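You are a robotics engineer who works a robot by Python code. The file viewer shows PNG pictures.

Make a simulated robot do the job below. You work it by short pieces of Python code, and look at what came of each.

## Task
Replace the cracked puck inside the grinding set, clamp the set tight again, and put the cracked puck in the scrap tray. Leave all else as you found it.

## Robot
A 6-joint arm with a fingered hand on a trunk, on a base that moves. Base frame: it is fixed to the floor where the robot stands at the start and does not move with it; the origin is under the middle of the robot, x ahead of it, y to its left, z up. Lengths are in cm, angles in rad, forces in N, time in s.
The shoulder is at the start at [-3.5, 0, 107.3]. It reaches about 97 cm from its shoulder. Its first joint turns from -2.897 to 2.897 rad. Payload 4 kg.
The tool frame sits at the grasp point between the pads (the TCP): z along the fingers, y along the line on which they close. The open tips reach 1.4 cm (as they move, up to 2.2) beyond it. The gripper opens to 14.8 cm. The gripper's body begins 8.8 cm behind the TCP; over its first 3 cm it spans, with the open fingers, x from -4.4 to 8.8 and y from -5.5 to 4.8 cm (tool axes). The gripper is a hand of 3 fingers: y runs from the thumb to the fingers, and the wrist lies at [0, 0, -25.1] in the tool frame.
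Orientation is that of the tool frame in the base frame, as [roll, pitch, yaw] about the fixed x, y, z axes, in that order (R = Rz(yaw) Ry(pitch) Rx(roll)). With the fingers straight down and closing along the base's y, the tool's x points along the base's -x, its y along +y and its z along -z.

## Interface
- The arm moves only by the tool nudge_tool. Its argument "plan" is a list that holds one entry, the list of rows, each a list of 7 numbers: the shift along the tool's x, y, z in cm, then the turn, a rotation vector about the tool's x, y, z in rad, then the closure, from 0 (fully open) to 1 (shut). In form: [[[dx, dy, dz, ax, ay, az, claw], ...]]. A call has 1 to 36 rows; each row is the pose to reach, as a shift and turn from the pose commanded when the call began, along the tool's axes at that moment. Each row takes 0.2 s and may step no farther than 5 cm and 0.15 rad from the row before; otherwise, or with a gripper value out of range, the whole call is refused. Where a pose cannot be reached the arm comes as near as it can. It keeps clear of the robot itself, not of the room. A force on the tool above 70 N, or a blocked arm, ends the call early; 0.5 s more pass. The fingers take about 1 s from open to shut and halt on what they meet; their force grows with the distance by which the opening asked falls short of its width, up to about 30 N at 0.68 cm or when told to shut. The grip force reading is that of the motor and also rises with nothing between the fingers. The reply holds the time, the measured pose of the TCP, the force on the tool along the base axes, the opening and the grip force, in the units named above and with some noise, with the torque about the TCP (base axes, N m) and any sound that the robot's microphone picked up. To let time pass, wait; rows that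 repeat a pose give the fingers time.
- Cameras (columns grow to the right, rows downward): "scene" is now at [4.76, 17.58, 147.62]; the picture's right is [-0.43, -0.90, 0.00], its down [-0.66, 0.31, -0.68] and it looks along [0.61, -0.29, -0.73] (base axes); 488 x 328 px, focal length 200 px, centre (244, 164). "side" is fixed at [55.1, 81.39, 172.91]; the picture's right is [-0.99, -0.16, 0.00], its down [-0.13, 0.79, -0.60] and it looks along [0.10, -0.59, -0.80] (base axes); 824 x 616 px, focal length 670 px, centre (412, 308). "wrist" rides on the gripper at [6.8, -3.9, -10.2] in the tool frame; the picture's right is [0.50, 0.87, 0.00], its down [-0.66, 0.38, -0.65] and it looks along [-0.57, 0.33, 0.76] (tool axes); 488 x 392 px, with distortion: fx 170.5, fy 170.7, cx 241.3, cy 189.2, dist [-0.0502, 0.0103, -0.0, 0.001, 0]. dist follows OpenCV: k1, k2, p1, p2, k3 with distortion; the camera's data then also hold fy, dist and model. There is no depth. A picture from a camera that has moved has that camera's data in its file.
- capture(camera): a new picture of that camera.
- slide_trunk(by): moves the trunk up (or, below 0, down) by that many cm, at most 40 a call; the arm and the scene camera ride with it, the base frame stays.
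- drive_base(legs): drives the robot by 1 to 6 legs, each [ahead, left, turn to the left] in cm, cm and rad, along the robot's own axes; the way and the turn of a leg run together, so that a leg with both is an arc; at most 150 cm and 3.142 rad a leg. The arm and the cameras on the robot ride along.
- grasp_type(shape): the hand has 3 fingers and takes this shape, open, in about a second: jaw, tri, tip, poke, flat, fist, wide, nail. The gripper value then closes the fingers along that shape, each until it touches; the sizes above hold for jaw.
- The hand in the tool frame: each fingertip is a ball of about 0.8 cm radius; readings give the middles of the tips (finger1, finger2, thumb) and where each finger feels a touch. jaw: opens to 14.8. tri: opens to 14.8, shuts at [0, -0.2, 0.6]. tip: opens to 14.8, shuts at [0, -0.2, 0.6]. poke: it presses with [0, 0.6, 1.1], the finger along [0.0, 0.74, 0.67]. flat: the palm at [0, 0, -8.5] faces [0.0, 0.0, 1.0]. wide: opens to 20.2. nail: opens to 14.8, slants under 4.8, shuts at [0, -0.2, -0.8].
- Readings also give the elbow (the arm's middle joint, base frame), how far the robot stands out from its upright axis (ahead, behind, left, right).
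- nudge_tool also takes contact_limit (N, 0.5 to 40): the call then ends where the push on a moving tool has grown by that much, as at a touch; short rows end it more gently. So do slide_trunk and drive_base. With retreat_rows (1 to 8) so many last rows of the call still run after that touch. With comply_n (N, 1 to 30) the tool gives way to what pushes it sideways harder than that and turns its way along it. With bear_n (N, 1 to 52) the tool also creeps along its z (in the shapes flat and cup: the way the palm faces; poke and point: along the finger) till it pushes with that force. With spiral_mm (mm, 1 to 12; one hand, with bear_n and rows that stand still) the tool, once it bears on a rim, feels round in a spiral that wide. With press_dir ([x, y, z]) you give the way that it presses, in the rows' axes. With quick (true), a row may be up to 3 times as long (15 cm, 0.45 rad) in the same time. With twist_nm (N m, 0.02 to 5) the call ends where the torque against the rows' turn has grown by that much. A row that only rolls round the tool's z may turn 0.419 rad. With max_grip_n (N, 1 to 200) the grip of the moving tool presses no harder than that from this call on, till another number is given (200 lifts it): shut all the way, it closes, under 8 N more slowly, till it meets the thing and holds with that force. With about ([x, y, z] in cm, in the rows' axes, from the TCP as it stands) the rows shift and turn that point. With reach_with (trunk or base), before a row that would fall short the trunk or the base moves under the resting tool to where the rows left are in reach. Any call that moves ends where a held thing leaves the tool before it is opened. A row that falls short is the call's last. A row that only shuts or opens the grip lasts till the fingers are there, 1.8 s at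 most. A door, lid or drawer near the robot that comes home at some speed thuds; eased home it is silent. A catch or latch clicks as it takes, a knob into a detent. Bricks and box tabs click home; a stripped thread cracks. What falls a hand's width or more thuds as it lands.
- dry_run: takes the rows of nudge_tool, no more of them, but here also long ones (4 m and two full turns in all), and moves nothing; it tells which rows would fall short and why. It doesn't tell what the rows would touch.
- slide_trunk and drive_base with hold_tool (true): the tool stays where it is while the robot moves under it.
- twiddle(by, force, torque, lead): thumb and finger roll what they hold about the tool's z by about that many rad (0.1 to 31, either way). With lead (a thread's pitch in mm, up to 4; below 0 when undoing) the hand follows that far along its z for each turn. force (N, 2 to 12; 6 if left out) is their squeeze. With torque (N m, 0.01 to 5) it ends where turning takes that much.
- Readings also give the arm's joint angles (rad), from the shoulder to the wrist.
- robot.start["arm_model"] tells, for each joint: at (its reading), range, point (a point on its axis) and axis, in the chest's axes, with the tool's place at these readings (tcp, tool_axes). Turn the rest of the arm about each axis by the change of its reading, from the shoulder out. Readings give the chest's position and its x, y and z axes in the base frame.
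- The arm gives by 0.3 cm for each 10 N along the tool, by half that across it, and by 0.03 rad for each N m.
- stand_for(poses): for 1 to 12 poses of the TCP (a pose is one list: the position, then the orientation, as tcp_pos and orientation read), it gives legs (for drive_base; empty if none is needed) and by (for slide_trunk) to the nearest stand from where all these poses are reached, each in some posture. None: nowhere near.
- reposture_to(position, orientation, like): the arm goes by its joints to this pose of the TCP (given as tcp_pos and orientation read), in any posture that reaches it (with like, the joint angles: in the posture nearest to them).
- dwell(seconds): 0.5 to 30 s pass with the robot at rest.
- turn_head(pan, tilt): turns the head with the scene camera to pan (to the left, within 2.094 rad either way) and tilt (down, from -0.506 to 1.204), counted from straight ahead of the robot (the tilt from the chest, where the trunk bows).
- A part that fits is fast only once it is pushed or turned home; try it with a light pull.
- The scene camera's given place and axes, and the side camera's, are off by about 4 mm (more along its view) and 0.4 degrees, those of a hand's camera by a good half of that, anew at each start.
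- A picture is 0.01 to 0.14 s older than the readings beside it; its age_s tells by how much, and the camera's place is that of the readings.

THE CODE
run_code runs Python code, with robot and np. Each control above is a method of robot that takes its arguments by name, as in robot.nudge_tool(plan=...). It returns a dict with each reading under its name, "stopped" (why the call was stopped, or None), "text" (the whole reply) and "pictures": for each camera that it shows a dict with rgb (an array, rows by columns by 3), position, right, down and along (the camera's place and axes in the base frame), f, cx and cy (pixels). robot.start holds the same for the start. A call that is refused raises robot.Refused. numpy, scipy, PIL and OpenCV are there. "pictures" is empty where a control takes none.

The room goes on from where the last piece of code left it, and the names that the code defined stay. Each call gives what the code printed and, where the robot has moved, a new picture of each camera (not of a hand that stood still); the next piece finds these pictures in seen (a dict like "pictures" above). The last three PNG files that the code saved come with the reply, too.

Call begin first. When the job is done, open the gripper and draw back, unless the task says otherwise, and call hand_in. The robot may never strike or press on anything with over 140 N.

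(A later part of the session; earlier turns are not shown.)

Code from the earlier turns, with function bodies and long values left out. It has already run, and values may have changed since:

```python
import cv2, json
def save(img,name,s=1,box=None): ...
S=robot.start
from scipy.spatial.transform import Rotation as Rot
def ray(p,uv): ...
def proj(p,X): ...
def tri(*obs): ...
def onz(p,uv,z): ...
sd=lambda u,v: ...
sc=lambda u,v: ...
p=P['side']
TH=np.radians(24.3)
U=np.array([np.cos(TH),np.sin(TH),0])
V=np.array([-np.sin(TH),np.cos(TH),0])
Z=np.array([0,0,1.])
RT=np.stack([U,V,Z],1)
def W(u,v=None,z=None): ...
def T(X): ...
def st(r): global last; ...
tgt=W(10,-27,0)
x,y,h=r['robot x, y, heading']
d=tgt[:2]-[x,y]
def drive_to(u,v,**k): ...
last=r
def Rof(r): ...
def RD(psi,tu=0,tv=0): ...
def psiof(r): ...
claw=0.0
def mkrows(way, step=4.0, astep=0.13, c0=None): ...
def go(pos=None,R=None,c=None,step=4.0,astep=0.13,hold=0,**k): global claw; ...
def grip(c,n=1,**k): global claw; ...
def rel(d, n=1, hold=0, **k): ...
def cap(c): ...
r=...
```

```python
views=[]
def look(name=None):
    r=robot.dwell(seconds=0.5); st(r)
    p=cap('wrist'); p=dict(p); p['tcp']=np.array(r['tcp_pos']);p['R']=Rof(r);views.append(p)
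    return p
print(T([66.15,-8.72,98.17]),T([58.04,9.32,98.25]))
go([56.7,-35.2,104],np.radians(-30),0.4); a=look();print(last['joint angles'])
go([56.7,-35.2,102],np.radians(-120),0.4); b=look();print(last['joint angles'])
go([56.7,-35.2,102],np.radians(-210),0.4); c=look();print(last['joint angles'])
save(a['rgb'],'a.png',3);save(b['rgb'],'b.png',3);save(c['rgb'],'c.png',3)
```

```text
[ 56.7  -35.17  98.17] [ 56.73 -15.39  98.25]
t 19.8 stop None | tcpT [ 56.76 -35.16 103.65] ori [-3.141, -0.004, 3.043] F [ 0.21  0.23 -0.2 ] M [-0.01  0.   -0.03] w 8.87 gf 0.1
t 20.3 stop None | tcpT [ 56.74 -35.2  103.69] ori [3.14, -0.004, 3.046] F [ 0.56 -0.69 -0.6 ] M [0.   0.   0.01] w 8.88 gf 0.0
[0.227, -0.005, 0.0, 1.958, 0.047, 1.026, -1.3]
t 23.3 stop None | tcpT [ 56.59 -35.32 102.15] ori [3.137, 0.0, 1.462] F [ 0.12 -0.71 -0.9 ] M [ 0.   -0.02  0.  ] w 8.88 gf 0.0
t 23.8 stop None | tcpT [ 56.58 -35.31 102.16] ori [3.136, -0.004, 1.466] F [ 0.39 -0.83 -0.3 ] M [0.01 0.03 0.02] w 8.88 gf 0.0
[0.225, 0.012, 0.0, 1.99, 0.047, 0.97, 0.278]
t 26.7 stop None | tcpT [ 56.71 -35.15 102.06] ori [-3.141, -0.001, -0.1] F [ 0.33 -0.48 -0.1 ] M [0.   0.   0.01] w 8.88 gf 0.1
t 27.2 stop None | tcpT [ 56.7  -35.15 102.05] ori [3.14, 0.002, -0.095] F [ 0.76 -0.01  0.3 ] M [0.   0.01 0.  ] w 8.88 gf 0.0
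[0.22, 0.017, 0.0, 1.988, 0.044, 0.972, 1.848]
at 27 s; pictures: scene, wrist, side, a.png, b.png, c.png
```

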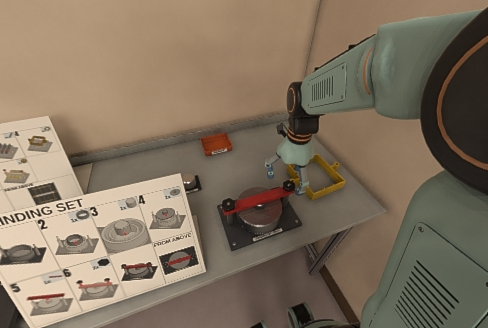

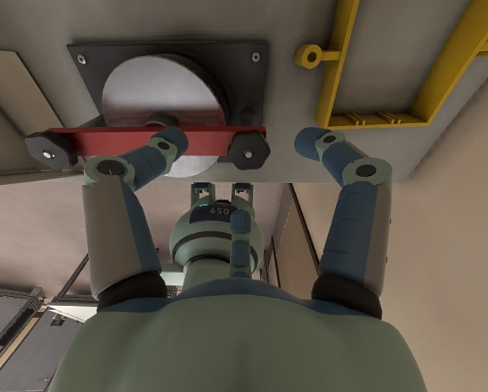

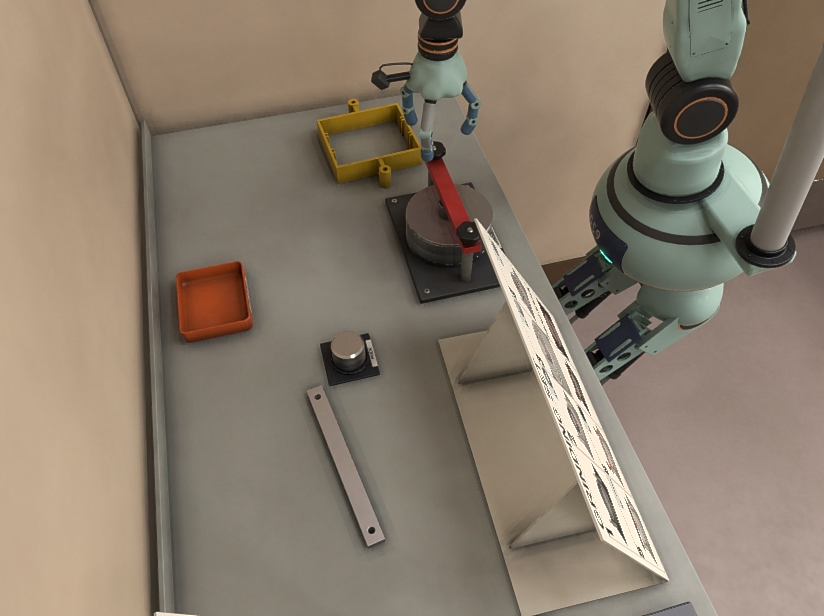

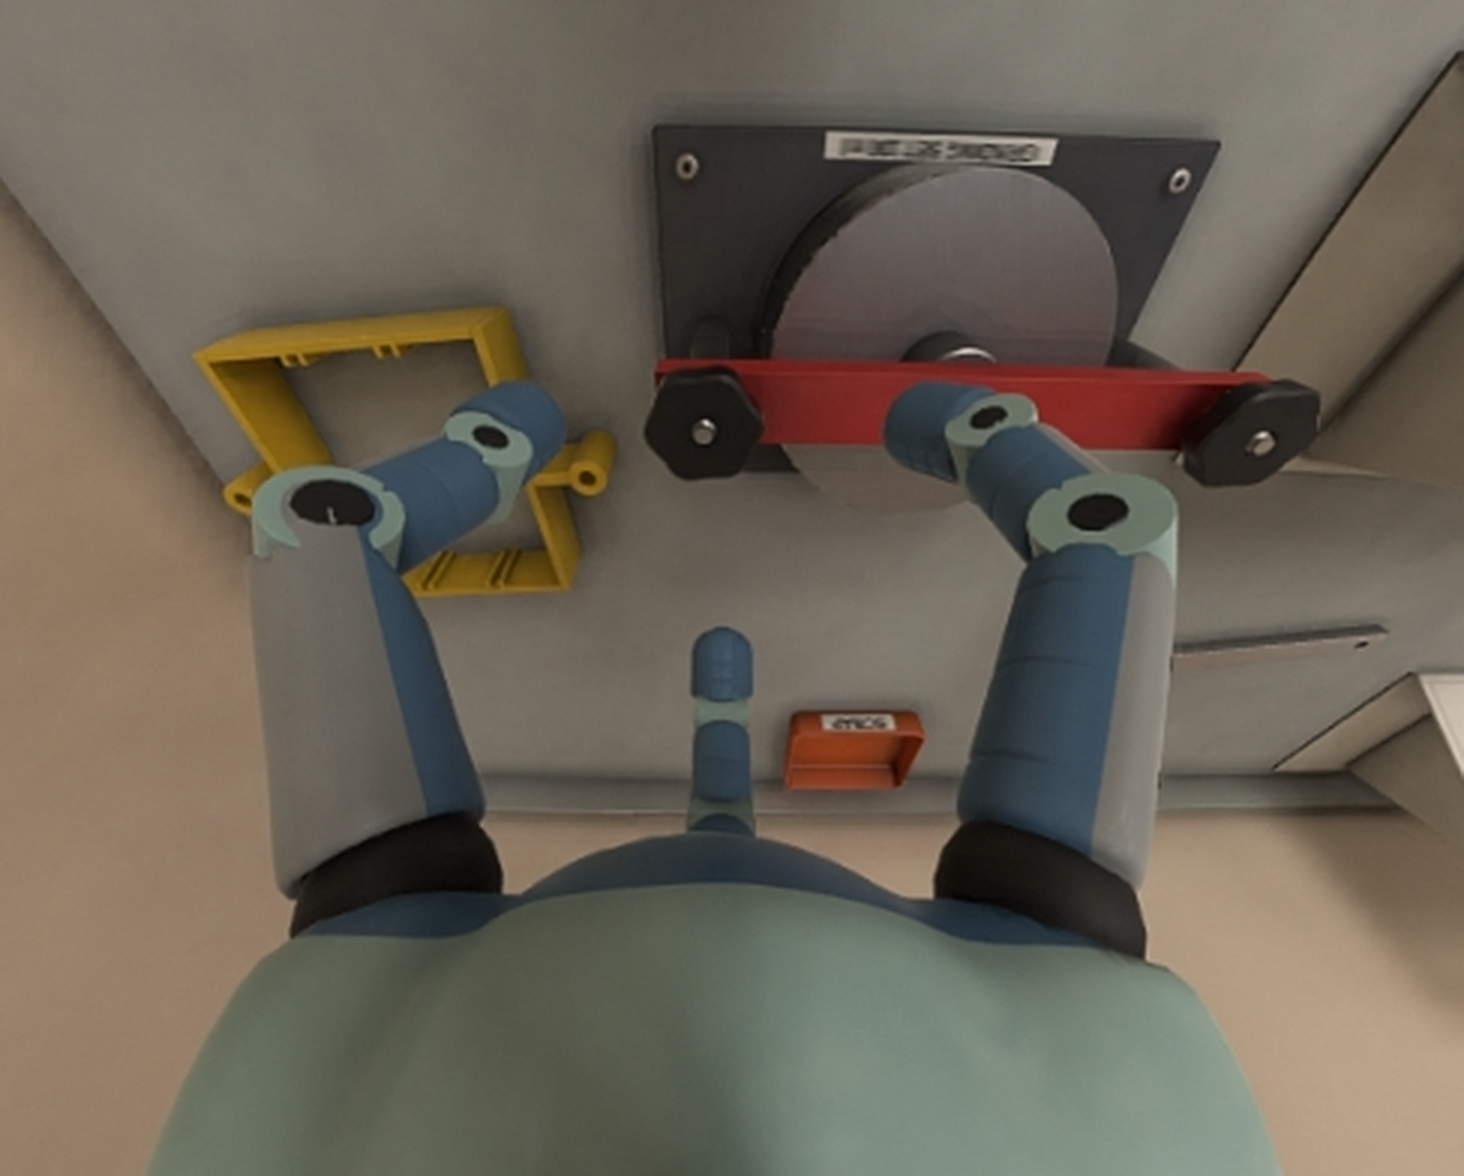

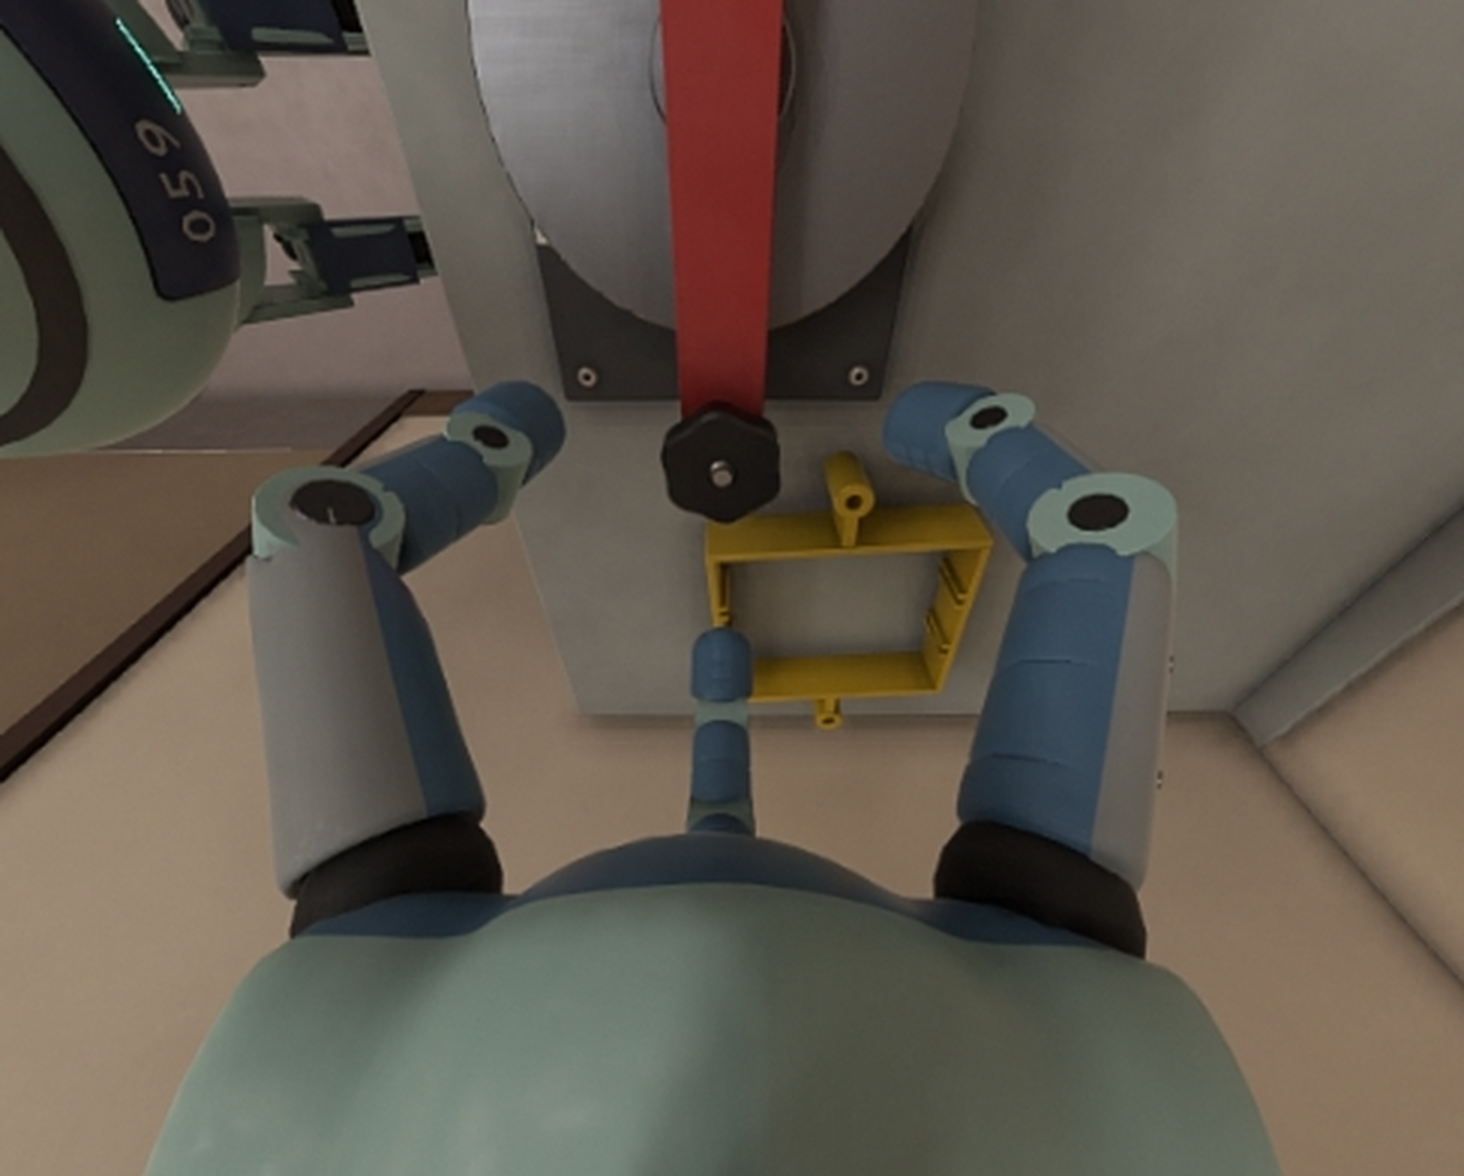

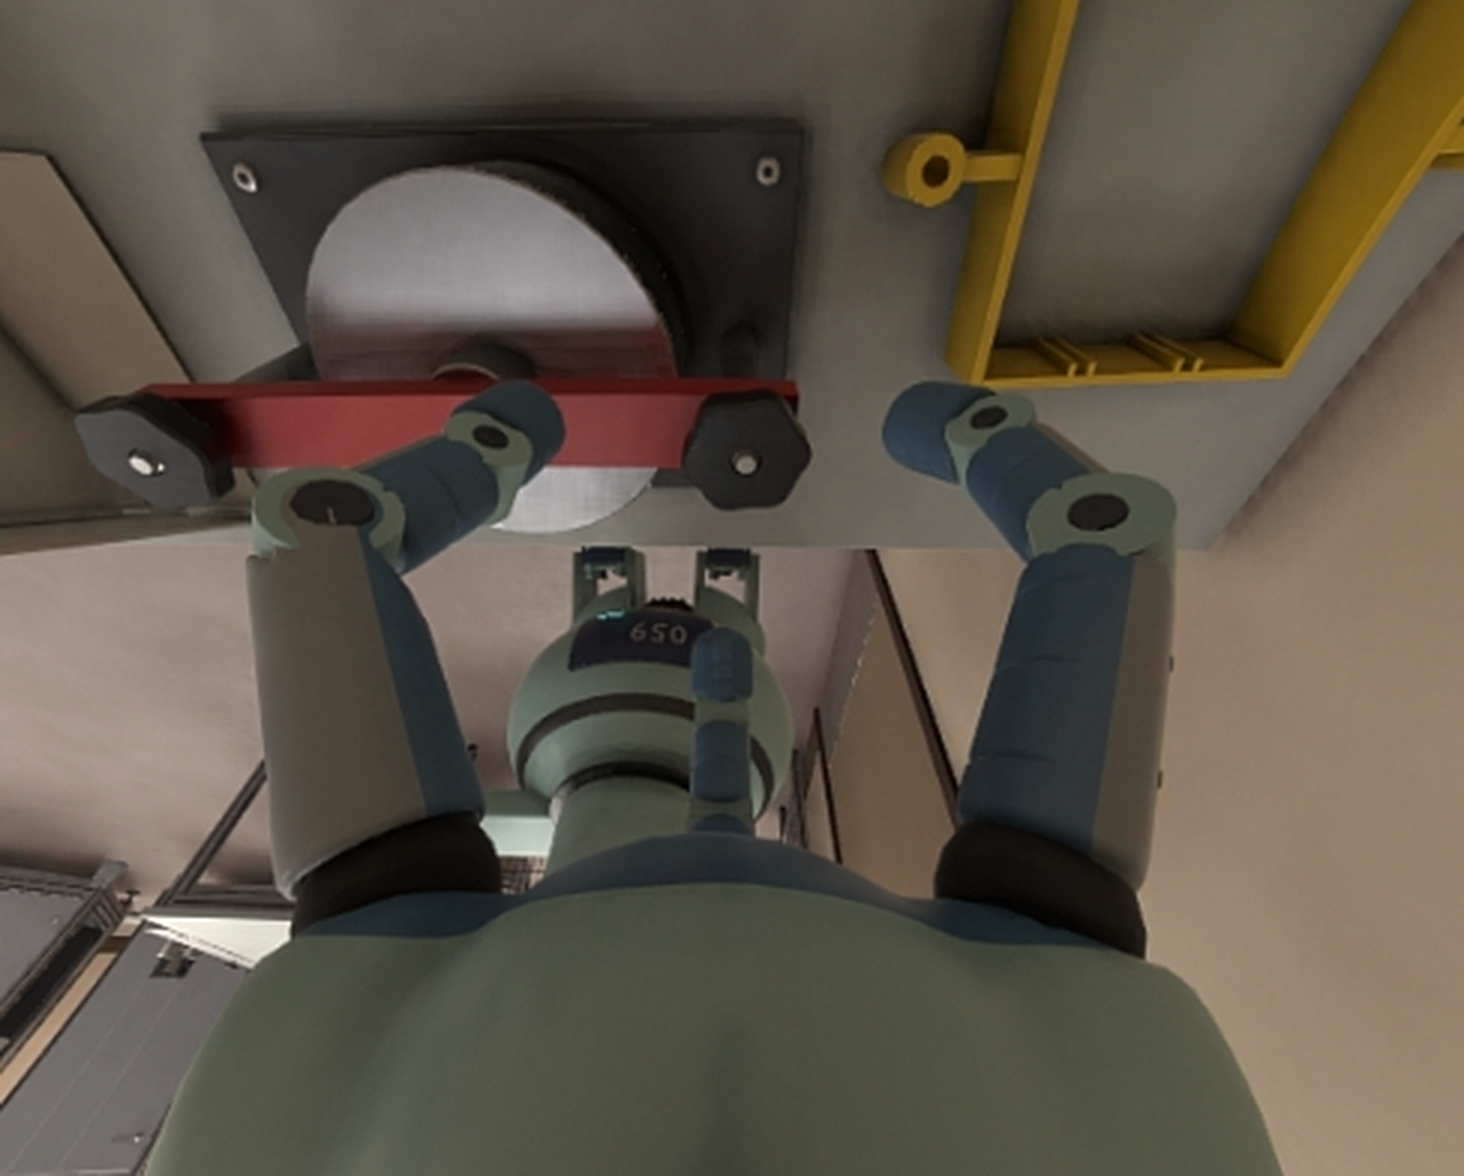

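```python
f3=lambda u,v:((u+.5)/3-.5,(v+.5)/3-.5)
obs={'A':[(0,f3(704,432)),(1,f3(721,475)),(2,f3(745,462))],'B':[(0,f3(1259,443)),(2,f3(142,463))],
'nr':[(0,f3(686,166)),(1,f3(587,376))],'fr':[(1,f3(858,375)),(2,f3(768,171))],'yb':[(0,f3(589,478)),(1,f3(853,501)),(2,f3(935,171))]}
for k,o in obs.items():
    X,e=tri(*[(views[i],uv) for i,uv in o]);print(k,T(X),e)
go([56.7,-25,103],np.radians(-300+180),0.4); a=look()
go([56.7,-15.4,102],np.radians(-30),0.4); b=look();print(last['joint angles'])
go([56.7,-15.4,102],np.radians(40),0.4); c=look();print(last['joint angles'])
save(a['rgb'],'a.png',3);save(b['rgb'],'b.png',3);save(c['rgb'],'c.png',3)
```

```text
A [ 56.61 -35.8   97.91] [0.07, 0.03, 0.09]
B [ 56.78 -16.    97.91] [0.03, 0.03]
nr [ 49.67 -36.86  86.01] [0.01, 0.01]
fr [ 63.56 -36.82  86.4 ] [0.0, 0.0]
yb [ 63.72 -42.79  88.88] [0.01, 0.01, 0.01]
t 30.2 stop None | tcpT [ 56.83 -24.9  102.93] ori [3.14, 0.005, 1.472] F [-0.73  0.33  0.9 ] M [ 0.02 -0.03  0.06] w 8.88 gf 0.0
t 30.7 stop None | tcpT [ 56.86 -24.9  102.94] ori [3.14, 0.005, 1.47] F [-0.1   0.26  1.  ] M [-0.03 -0.03 -0.02] w 8.88 gf 0.0
t 33.6 stop None | tcpT [ 56.67 -15.43 102.08] ori [-3.14, 0.002, 3.044] F [0.44 0.24 0.5 ] M [-0.02 -0.   -0.02] w 8.88 gf 0.0
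t 34.1 stop None | tcpT [ 56.67 -15.44 102.08] ori [-3.139, 0.0, 3.038] F [-0.26 -0.32  0.3 ] M [-0.01  0.03  0.01] w 8.88 gf 0.1
[-0.309, 0.037, 0.0, 1.963, -0.063, 0.981, -0.705]
t 36.5 stop None | tcpT [ 56.74 -15.55 101.96] ori [3.14, -0.002, -2.015] F [0.34 0.51 0.2 ] M [-0.03 -0.02 -0.02] w 8.88 gf 0.1
t 37.0 stop None | tcpT [ 56.74 -15.56 101.96] ori [3.14, 0.0, -2.016] F [-0.45 -1.   -0.7 ] M [ 0.   -0.02  0.  ] w 8.88 gf 0.1
[-0.304, 0.038, 0.0, 1.963, -0.059, 0.981, -1.941]
at 37 s; pictures: scene, wrist, side, a.png, b.png, c.png
```

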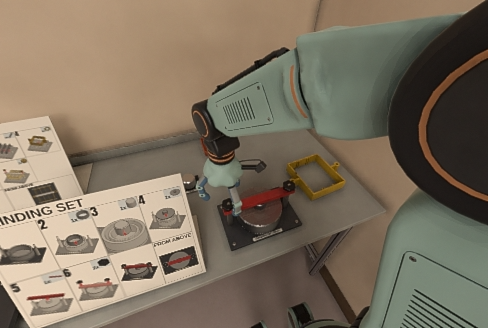

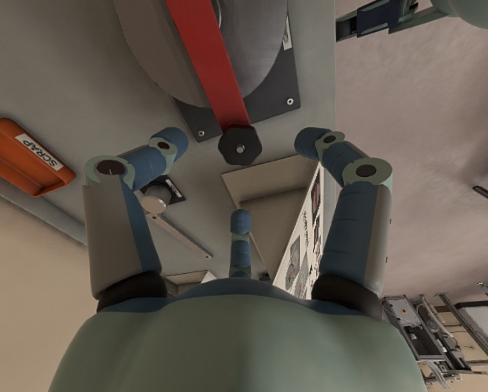

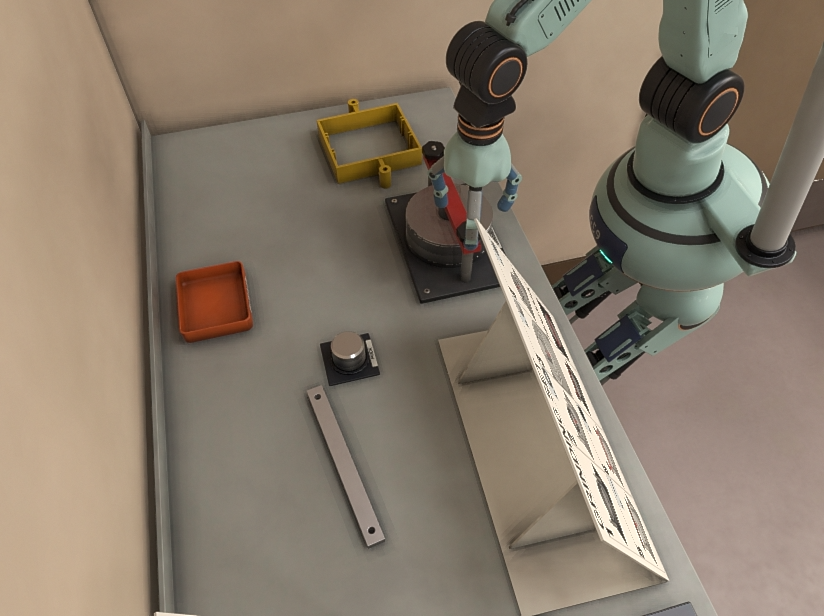

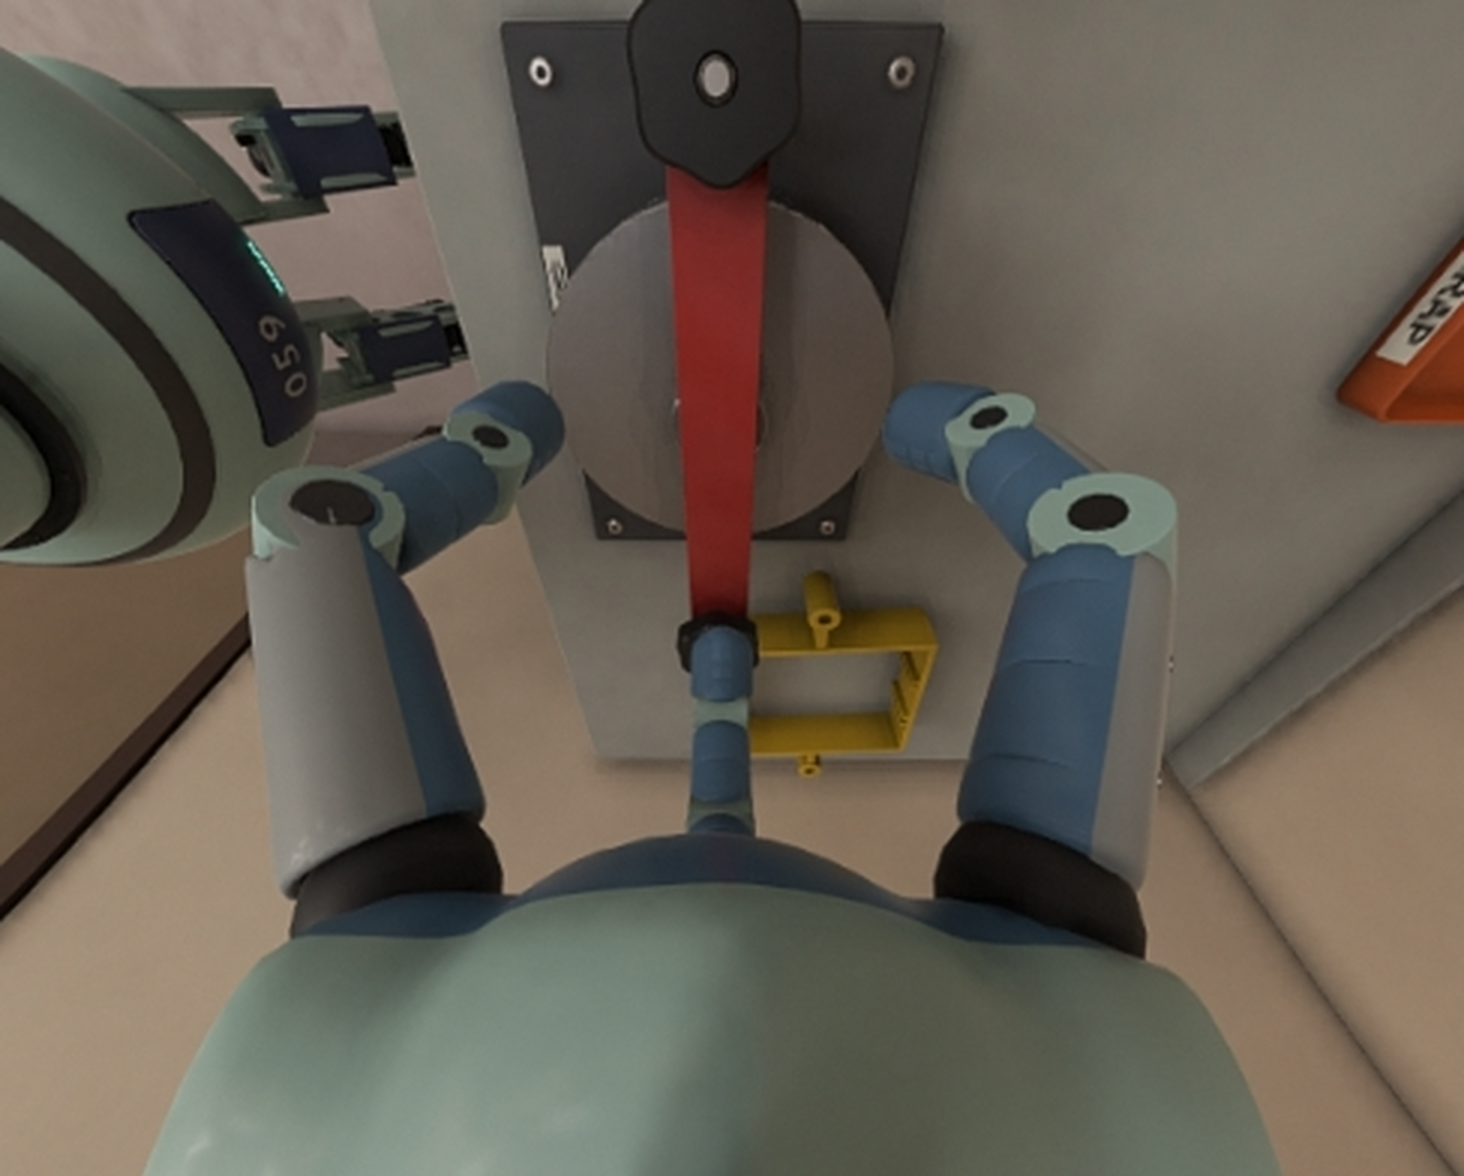

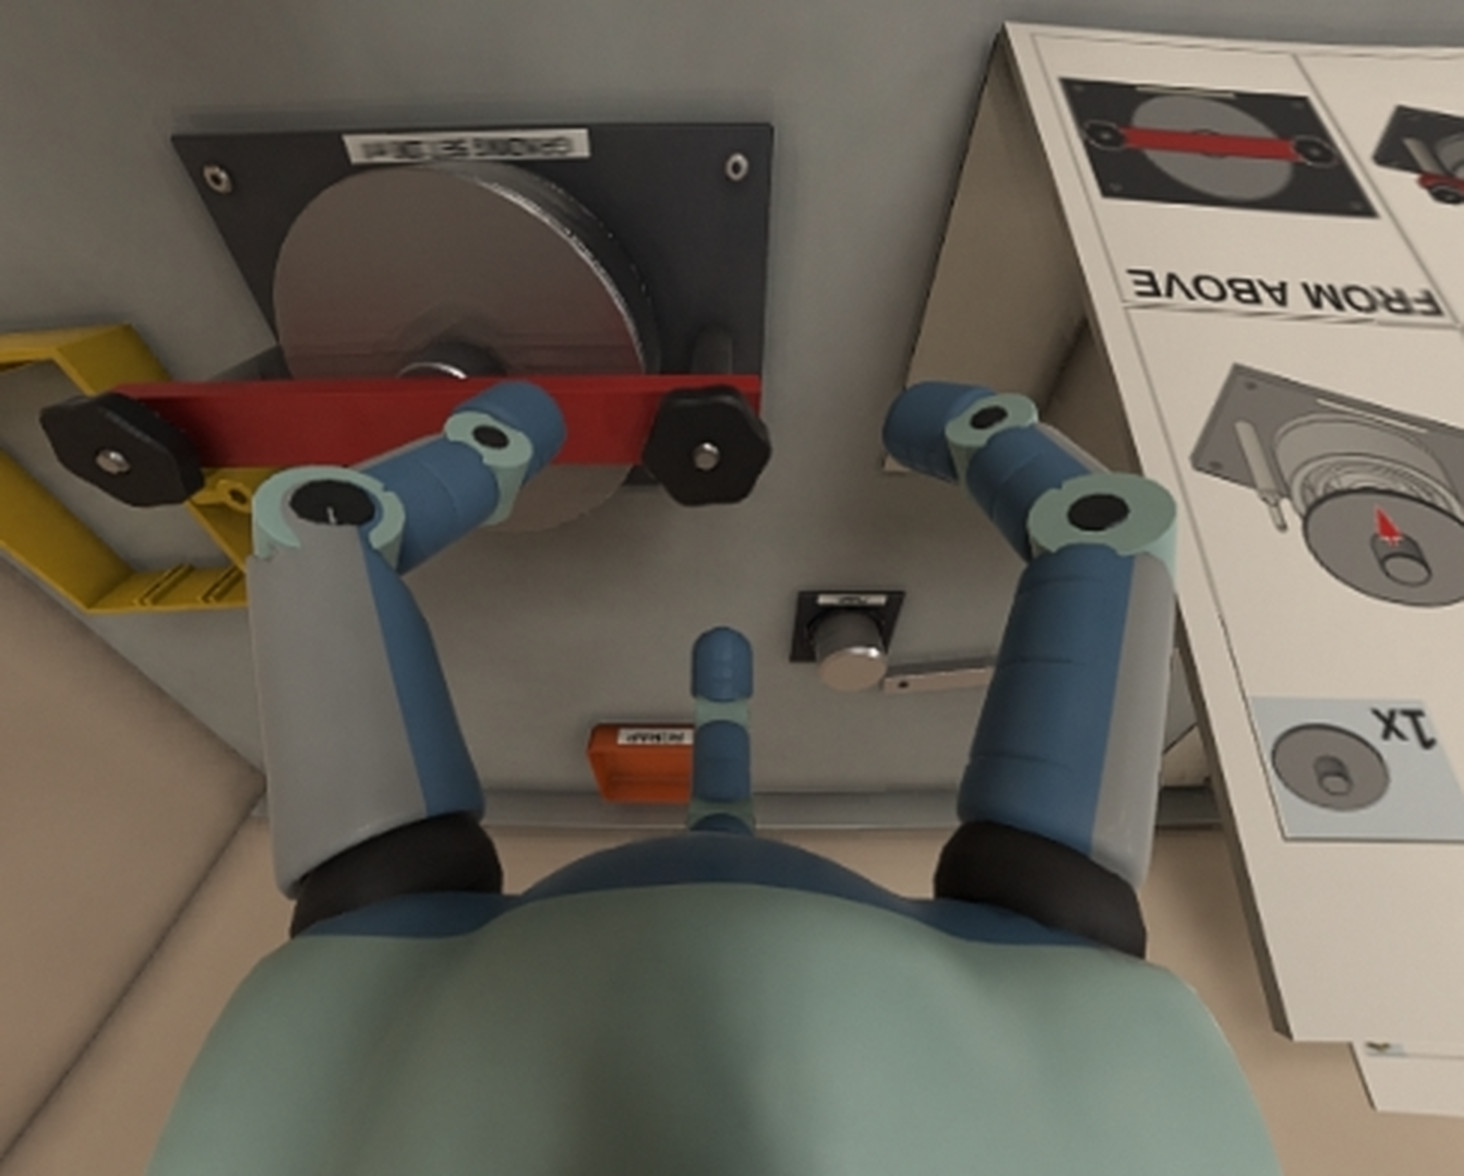

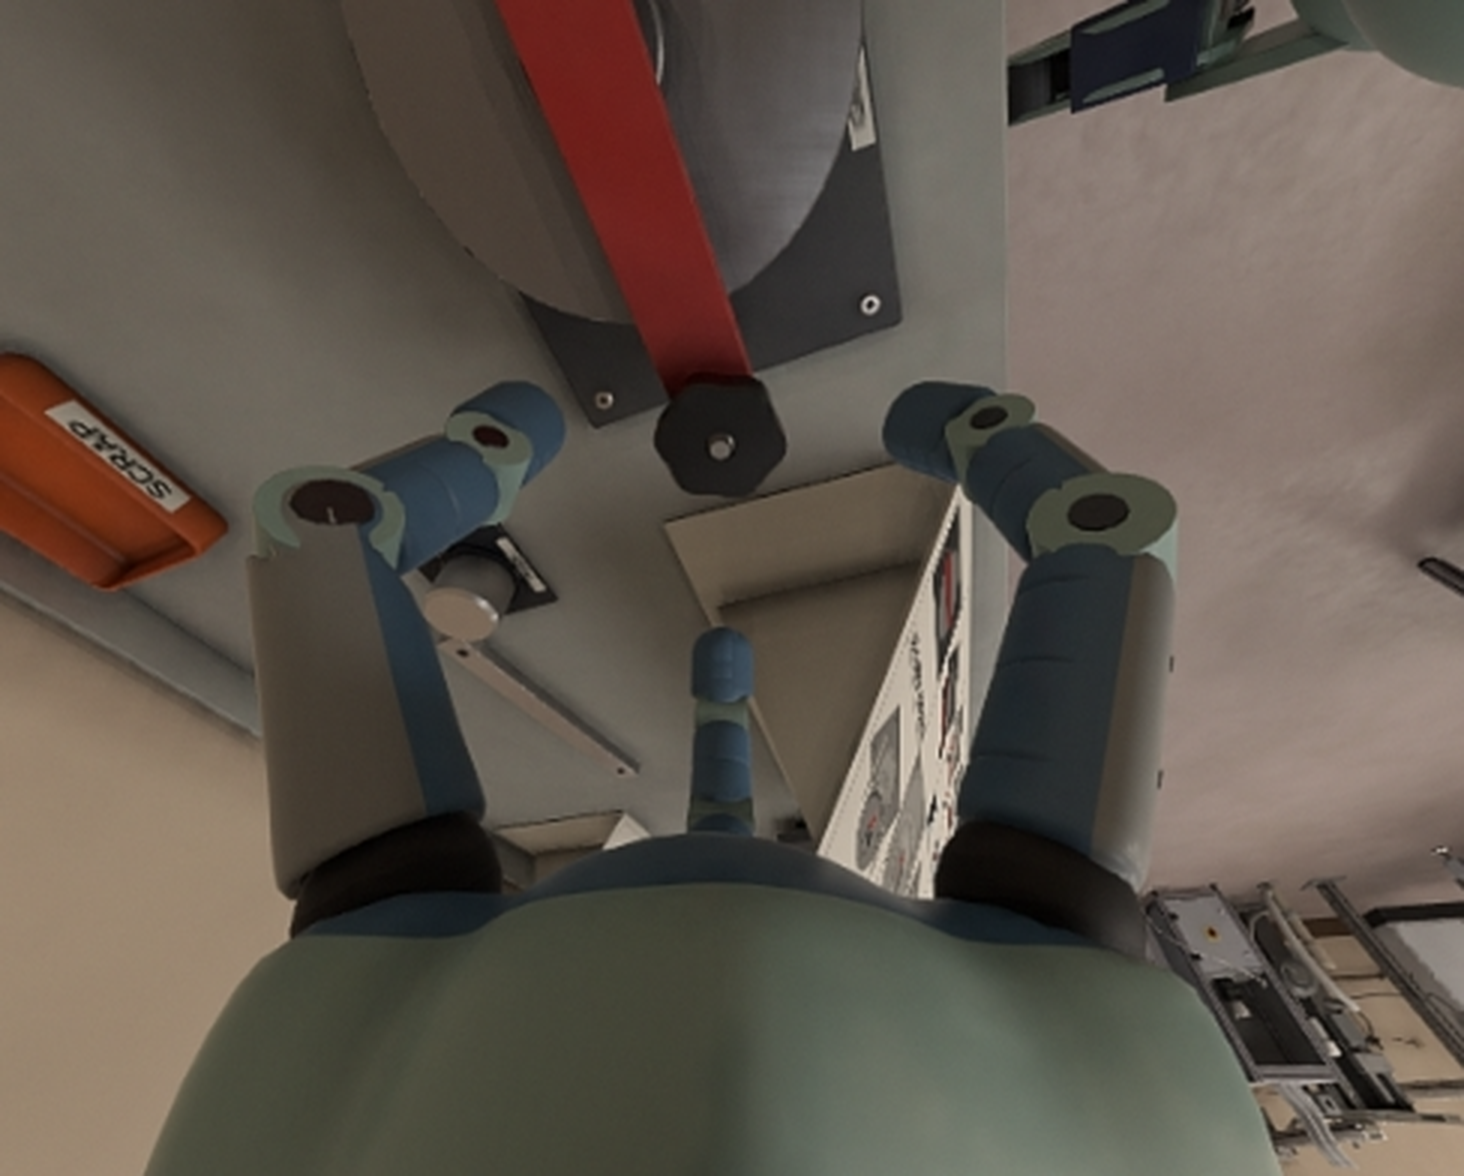

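```python
from scipy.optimize import least_squares
obs={'A':[(0,f3(704,432)),(1,f3(721,475)),(2,f3(745,462)),(4,f3(109,461))],
'B':[(0,f3(1259,443)),(2,f3(142,463)),(3,f3(716,77)),(4,f3(706,457)),(5,f3(720,448))],
'nr':[(0,f3(686,166)),(1,f3(587,376)),(3,f3(614,526)),(4,f3(217,178))],
'fr':[(1,f3(858,375)),(2,f3(768,171)),(3,f3(827,527))],
'nl':[(0,f3(1179,180)),(3,f3(540,71)),(4,f3(736,165)),(5,f3(870,304))],
'fl':[(2,f3(244,177)),(3,f3(901,71)),(5,f3(603,400))],
'yb':[(0,f3(589,478)),(1,f3(853,501)),(2,f3(935,171)),(3,f3(823,619)),(4,f3(235,493))],
'sp':[(4,f3(903,684)),(5,f3(463,652))],'sp2':[(0,f3(1361,644)),(5,f3(621,771))]}
def corr(p,m,e=None):
    C=np.stack([p['right'],p['down'],p['along']],1)
    u_,_,vt=np.linalg.svd(C);C=u_@vt
    q=dict(p);pos=p['position']+C@m[:3];C2=C@Rot.from_rotvec(m[3:]).as_matrix()
    if e is not None:
        pos=pos+e[:3];C2=Rot.from_rotvec(e[3:]).as_matrix()@C2
    q['position']=pos;q['right'],q['down'],q['along']=C2.T
    return q
keys=list(obs);nv=6
X0=np.array([tri(*[(views[i],uv) for i,uv in obs[k]])[0] for k in keys])
def res(x):
    m=x[:6];E=x[6:6+6*nv].reshape(nv,6);X=x[6+6*nv:].reshape(-1,3)
    cs=[corr(views[i],m,E[i]) for i in range(nv)];out=[]
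    for k,Xk in zip(keys,X):
        for i,uv in obs[k]: out+=list((proj(cs[i],Xk)[0]-uv)/0.4)
    out+=list(m[:3]/0.25)+list(m[3:]/0.005)+list((E[:,:3]/0.04).ravel())+list((E[:,3:]/0.002).ravel())
    return np.array(out)
s=least_squares(res,np.r_[np.zeros(6+6*nv),X0.ravel()])
MW=s.x[:6];print(MW[:3],np.degrees(MW[3:]),s.cost,len(s.fun))
PT={k:T(X) for k,X in zip(keys,s.x[6+6*nv:].reshape(-1,3))}
for k in keys: print(k,PT[k])
cw=lambda p:corr(p,MW)
# knob outline size
c3=cw(views[3])
for uv in [(628,50),(800,30),(722,187),(645,140),(797,120)]: 
    X=T(onz(c3,f3(*uv),97.5));print(X,np.linalg.norm((X-PT['B'])[:2]))
save(cap('scene')['rgb'],'a.png',8,(205,165,315,260))
save(S['pictures']['side']['rgb'],'b.png',10,(420,200,510,290))
```

```text
[ 0.06 -0.08 -0.08] [-0.11  0.09 -0.31] 8.987187646374174 106
A [ 56.63 -35.8   97.83]
B [ 56.64 -15.85  97.81]
nr [ 49.67 -36.86  86.06]
fr [ 63.6  -36.84  86.11]
nl [ 49.62 -14.86  86.25]
fl [ 63.63 -14.83  86.1 ]
yb [ 63.79 -42.84  88.73]
sp [84.66  0.09 85.78]
sp2 [80.86 20.7  86.39]
[ 54.65 -15.42  97.5 ] 2.038509994025279
[ 58.4  -15.11  97.5 ] 1.907334878764414
[ 56.72 -17.94  97.5 ] 2.0950497151952105
[ 54.89 -17.01  97.5 ] 2.103993511434397
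[ 58.47 -16.63  97.5 ] 1.9872194083129475
at 37 s; pictures: a.png, b.png
```

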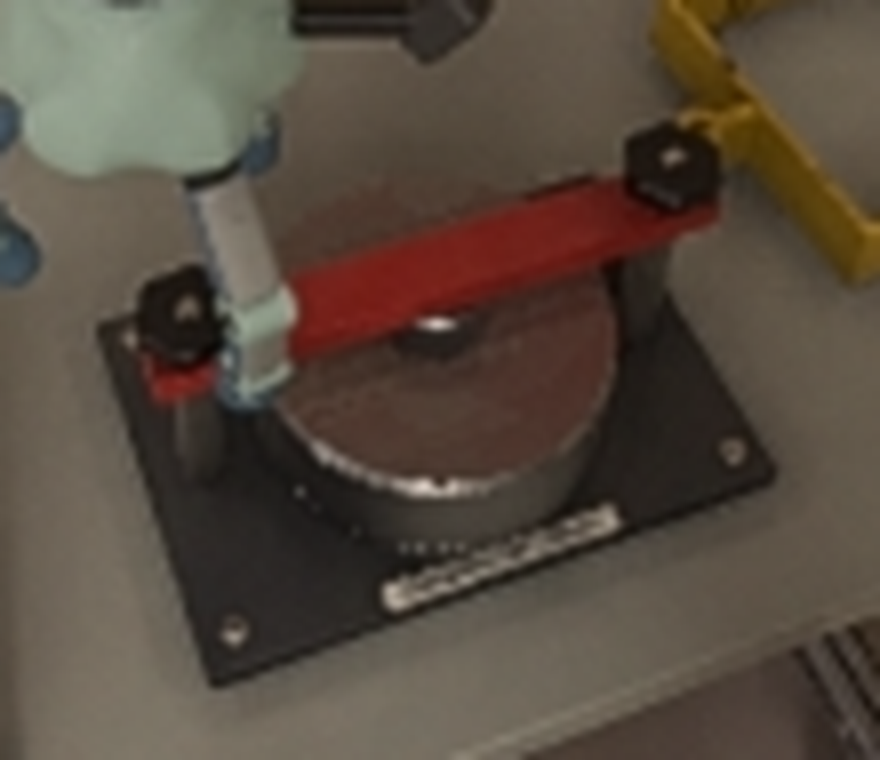

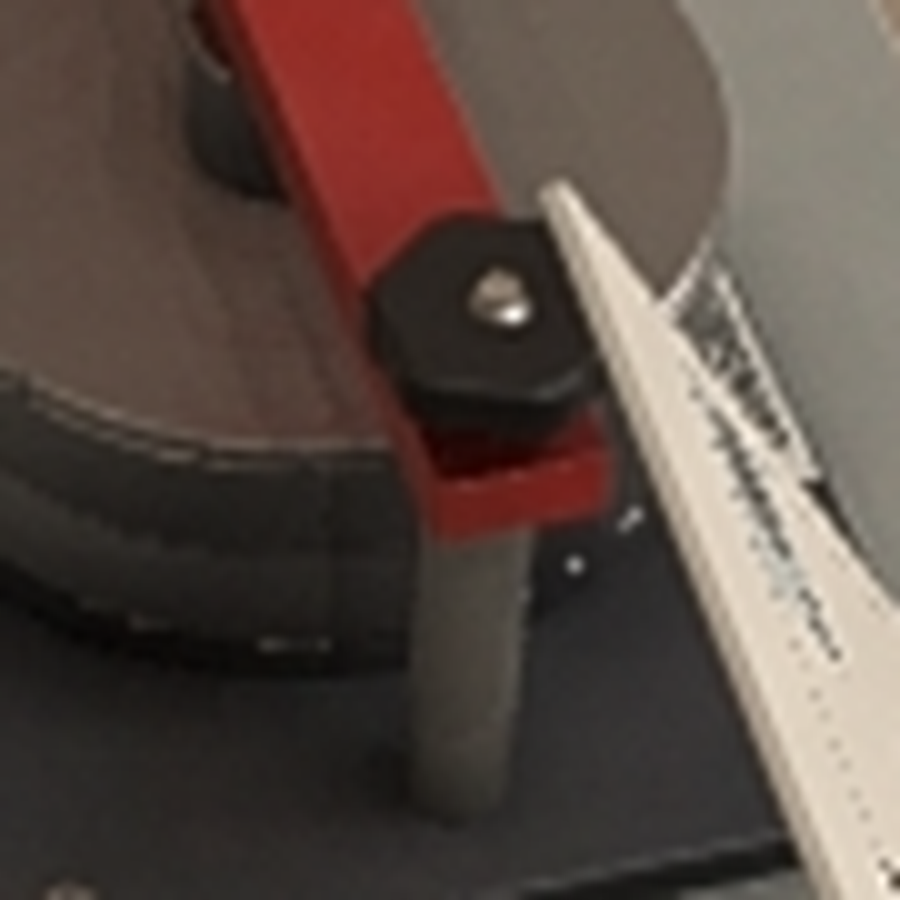

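```python
c0,c1,c2,c3,c4,c5=[cw(v) for v in views[:6]]
for z in [94.5,95,95.5,96]:
    print(z,'bar',T(onz(c4,f3(620,390),z)),T(onz(c4,f3(620,465),z)),T(onz(c2,f3(620,395),z)),T(onz(c2,f3(620,466),z)),T(onz(c3,f3(672,240),z)),T(onz(c3,f3(764,240),z)))
for z in [93.5,94,94.5]: print('bar low',T(onz(c4,f3(620,377),z)),T(onz(c2,f3(620,380),z)))
for z in [96.5,97,97.3,97.6]: print('knob',T(onz(c4,f3(708,401),z)),T(onz(c4,f3(708,505),z)))
for z in [90.5,91,91.5,92]: print('lid',T(onz(c3,f3(547,365),z)),T(onz(c3,f3(893,365),z)),T(onz(c3,f3(720,533),z)),T(onz(c3,f3(720,195),z)),T(onz(c4,f3(430,169),z)),T(onz(c4,f3(510,531),z)))
save(views[4]['rgb'],'a.png',12,(195,110,275,180))
save(views[4]['rgb'],'b.png',12,(0,110,80,180))
```

```text
94.5 bar [ 55.81 -18.97  94.5 ] [ 58.84 -19.35  94.5 ] [ 57.46 -31.39  94.5 ] [ 54.59 -31.04  94.5 ] [ 55.13 -19.52  94.5 ] [ 58.02 -19.52  94.5 ]
95 bar [ 55.61 -18.86  95.  ] [ 58.55 -19.24  95.  ] [ 57.66 -31.49  95.  ] [ 54.88 -31.15  95.  ] [ 55.18 -19.45  95.  ] [ 57.98 -19.45  95.  ]
95.5 bar [ 55.42 -18.76  95.5 ] [ 58.27 -19.12  95.5 ] [ 57.87 -31.6   95.5 ] [ 55.16 -31.27  95.5 ] [ 55.23 -19.38  95.5 ] [ 57.95 -19.38  95.5 ]
96 bar [ 55.22 -18.65  96.  ] [ 57.99 -19.    96.  ] [ 58.07 -31.7   96.  ] [ 55.45 -31.38  96.  ] [ 55.27 -19.31  96.  ] [ 57.92 -19.31  96.  ]
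bar low [ 55.72 -19.12  93.5 ] [ 57.62 -31.25  93.5 ]
bar low [ 55.53 -19.02  94.  ] [ 57.81 -31.35  94.  ]
bar low [ 55.35 -18.91  94.5 ] [ 58.   -31.45  94.5 ]
knob [ 55.38 -15.77  96.5 ] [ 59.37 -15.84  96.5 ]
knob [ 55.17 -15.75  97.  ] [ 59.03 -15.82  97.  ]
knob [ 55.05 -15.74  97.3 ] [ 58.83 -15.8   97.3 ]
knob [ 54.92 -15.73  97.6 ] [ 58.63 -15.79  97.6 ]
lid [ 48.97 -24.82  90.5 ] [ 64.17 -24.78  90.5 ] [ 56.56 -34.06  90.5 ] [ 56.6  -18.65  90.5 ] [ 49.47 -25.47  90.5 ] [ 65.08 -26.75  90.5 ]
lid [ 49.14 -24.64  91.  ] [ 64.01 -24.6   91.  ] [ 56.57 -33.68  91.  ] [ 56.6  -18.61  91.  ] [ 49.46 -25.24  91.  ] [ 64.71 -26.48  91.  ]
lid [ 49.31 -24.47  91.5 ] [ 63.85 -24.43  91.5 ] [ 56.57 -33.3   91.5 ] [ 56.61 -18.57  91.5 ] [ 49.44 -25.    91.5 ] [ 64.33 -26.22  91.5 ]
lid [ 49.49 -24.29  92.  ] [ 63.69 -24.25  92.  ] [ 56.58 -32.92  92.  ] [ 56.61 -18.53  92.  ] [ 49.42 -24.76  92.  ] [ 63.96 -25.95  92.  ]
at 37 s; pictures: a.png, b.png
```

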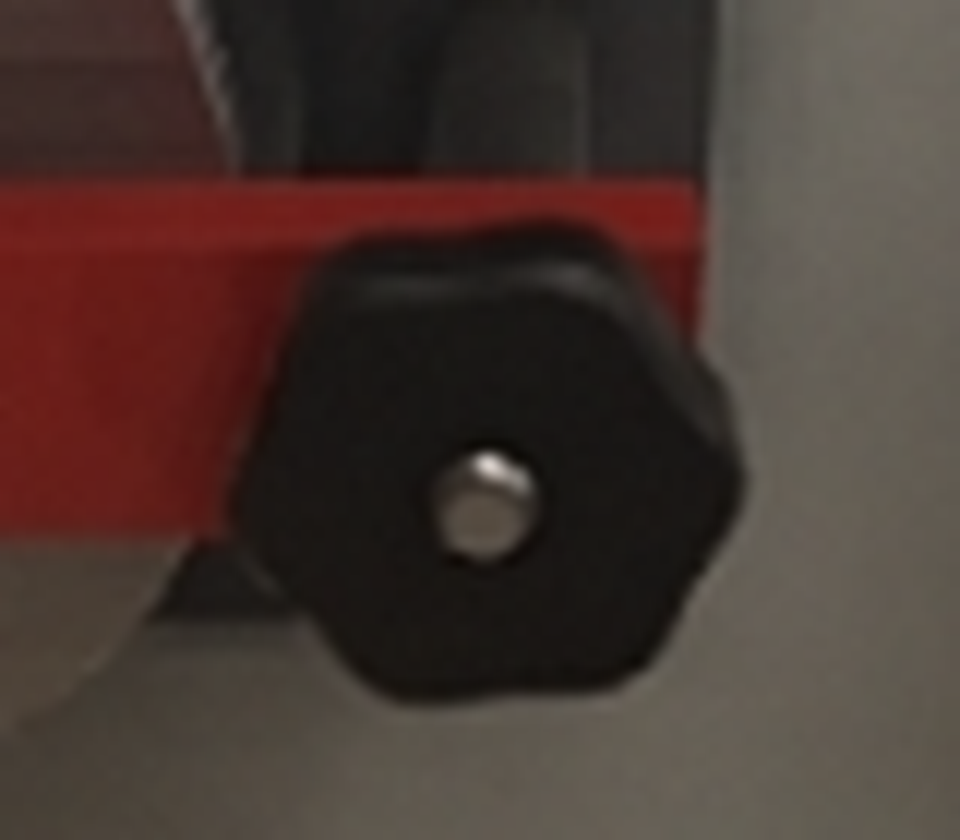

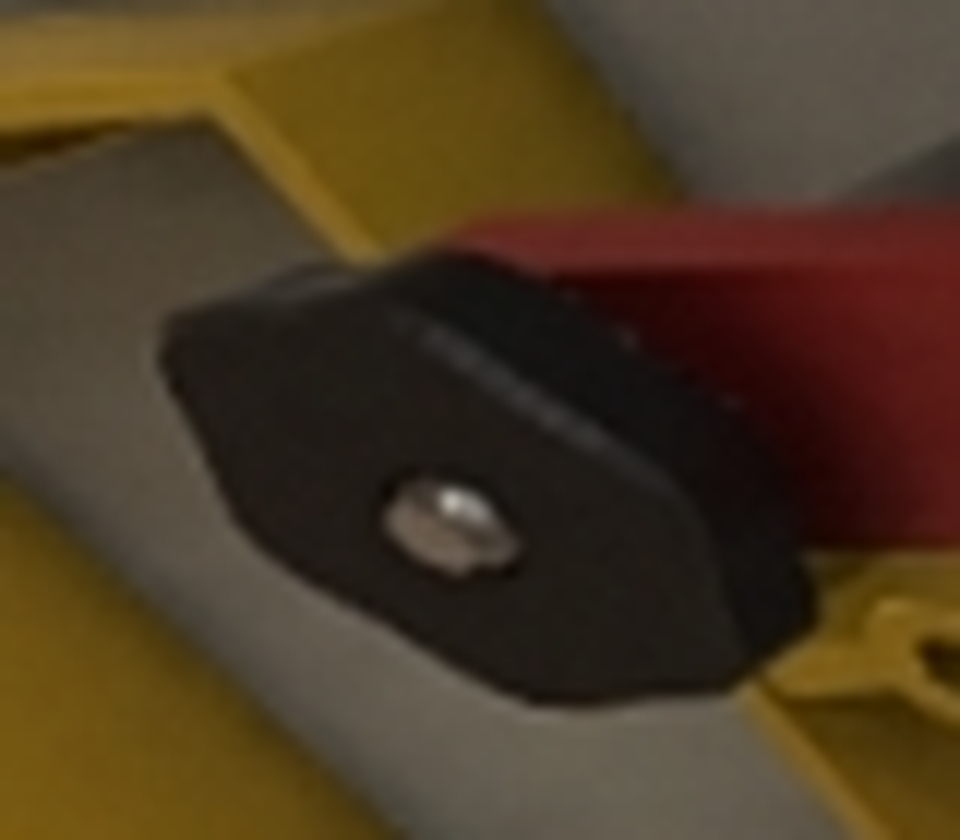

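```python
def ortho(p,c,z,half=4,ppc=60,gam=1.0,grid=True):
    n=int(2*half*ppc);g=(np.arange(n)+.5)/ppc-half
    # up = +u, left = +v
    uu,vv=np.meshgrid(c[0]-g,c[1]-g,indexing='ij')
    X=W(np.stack([uu.ravel(),vv.ravel(),np.full(n*n,z)],1))
    X=X-p['position'];x=X@p['right'];y=X@p['down'];w=X@p['along'];x=x/w;y=y/w
    if 'dist' in p:
        k1,k2,p1,p2,k3=p['dist'];r2=x*x+y*y;f=1+k1*r2+k2*r2*r2+k3*r2**3
        x,y=x*f+2*p1*x*y+p2*(r2+2*x*x),y*f+p1*(r2+2*y*y)+2*p2*x*y
    mx=(x*p['f']+p['cx']).reshape(n,n).astype('f4');my=(y*p.get('fy',p['f'])+p['cy']).reshape(n,n).astype('f4')
    im=cv2.remap(p['rgb'],mx,my,cv2.INTER_CUBIC)
    im=(255*(im/255.)**gam).astype('u1')
    if grid:
        m=n//2
        for k in range(-int(half),int(half)+1):
            q=int(m+k*ppc);L=8 if k else 14
            cv2.line(im,(q,m-L),(q,m+L),(0,255,0),1);cv2.line(im,(m-L,q),(m+L,q),(0,255,0),1)
    return im
A=PT['A'].copy();B=PT['B'].copy()
im=np.vstack([np.hstack([ortho(c,A,97.7,3,70,.6) for c in (c0,c1,c2)]),np.hstack([ortho(c,B,97.7,3,70,.6) for c in (c3,c4,c5)])])
save(im,'a.png')
```

```text
at 37 s; pictures: a.png
```

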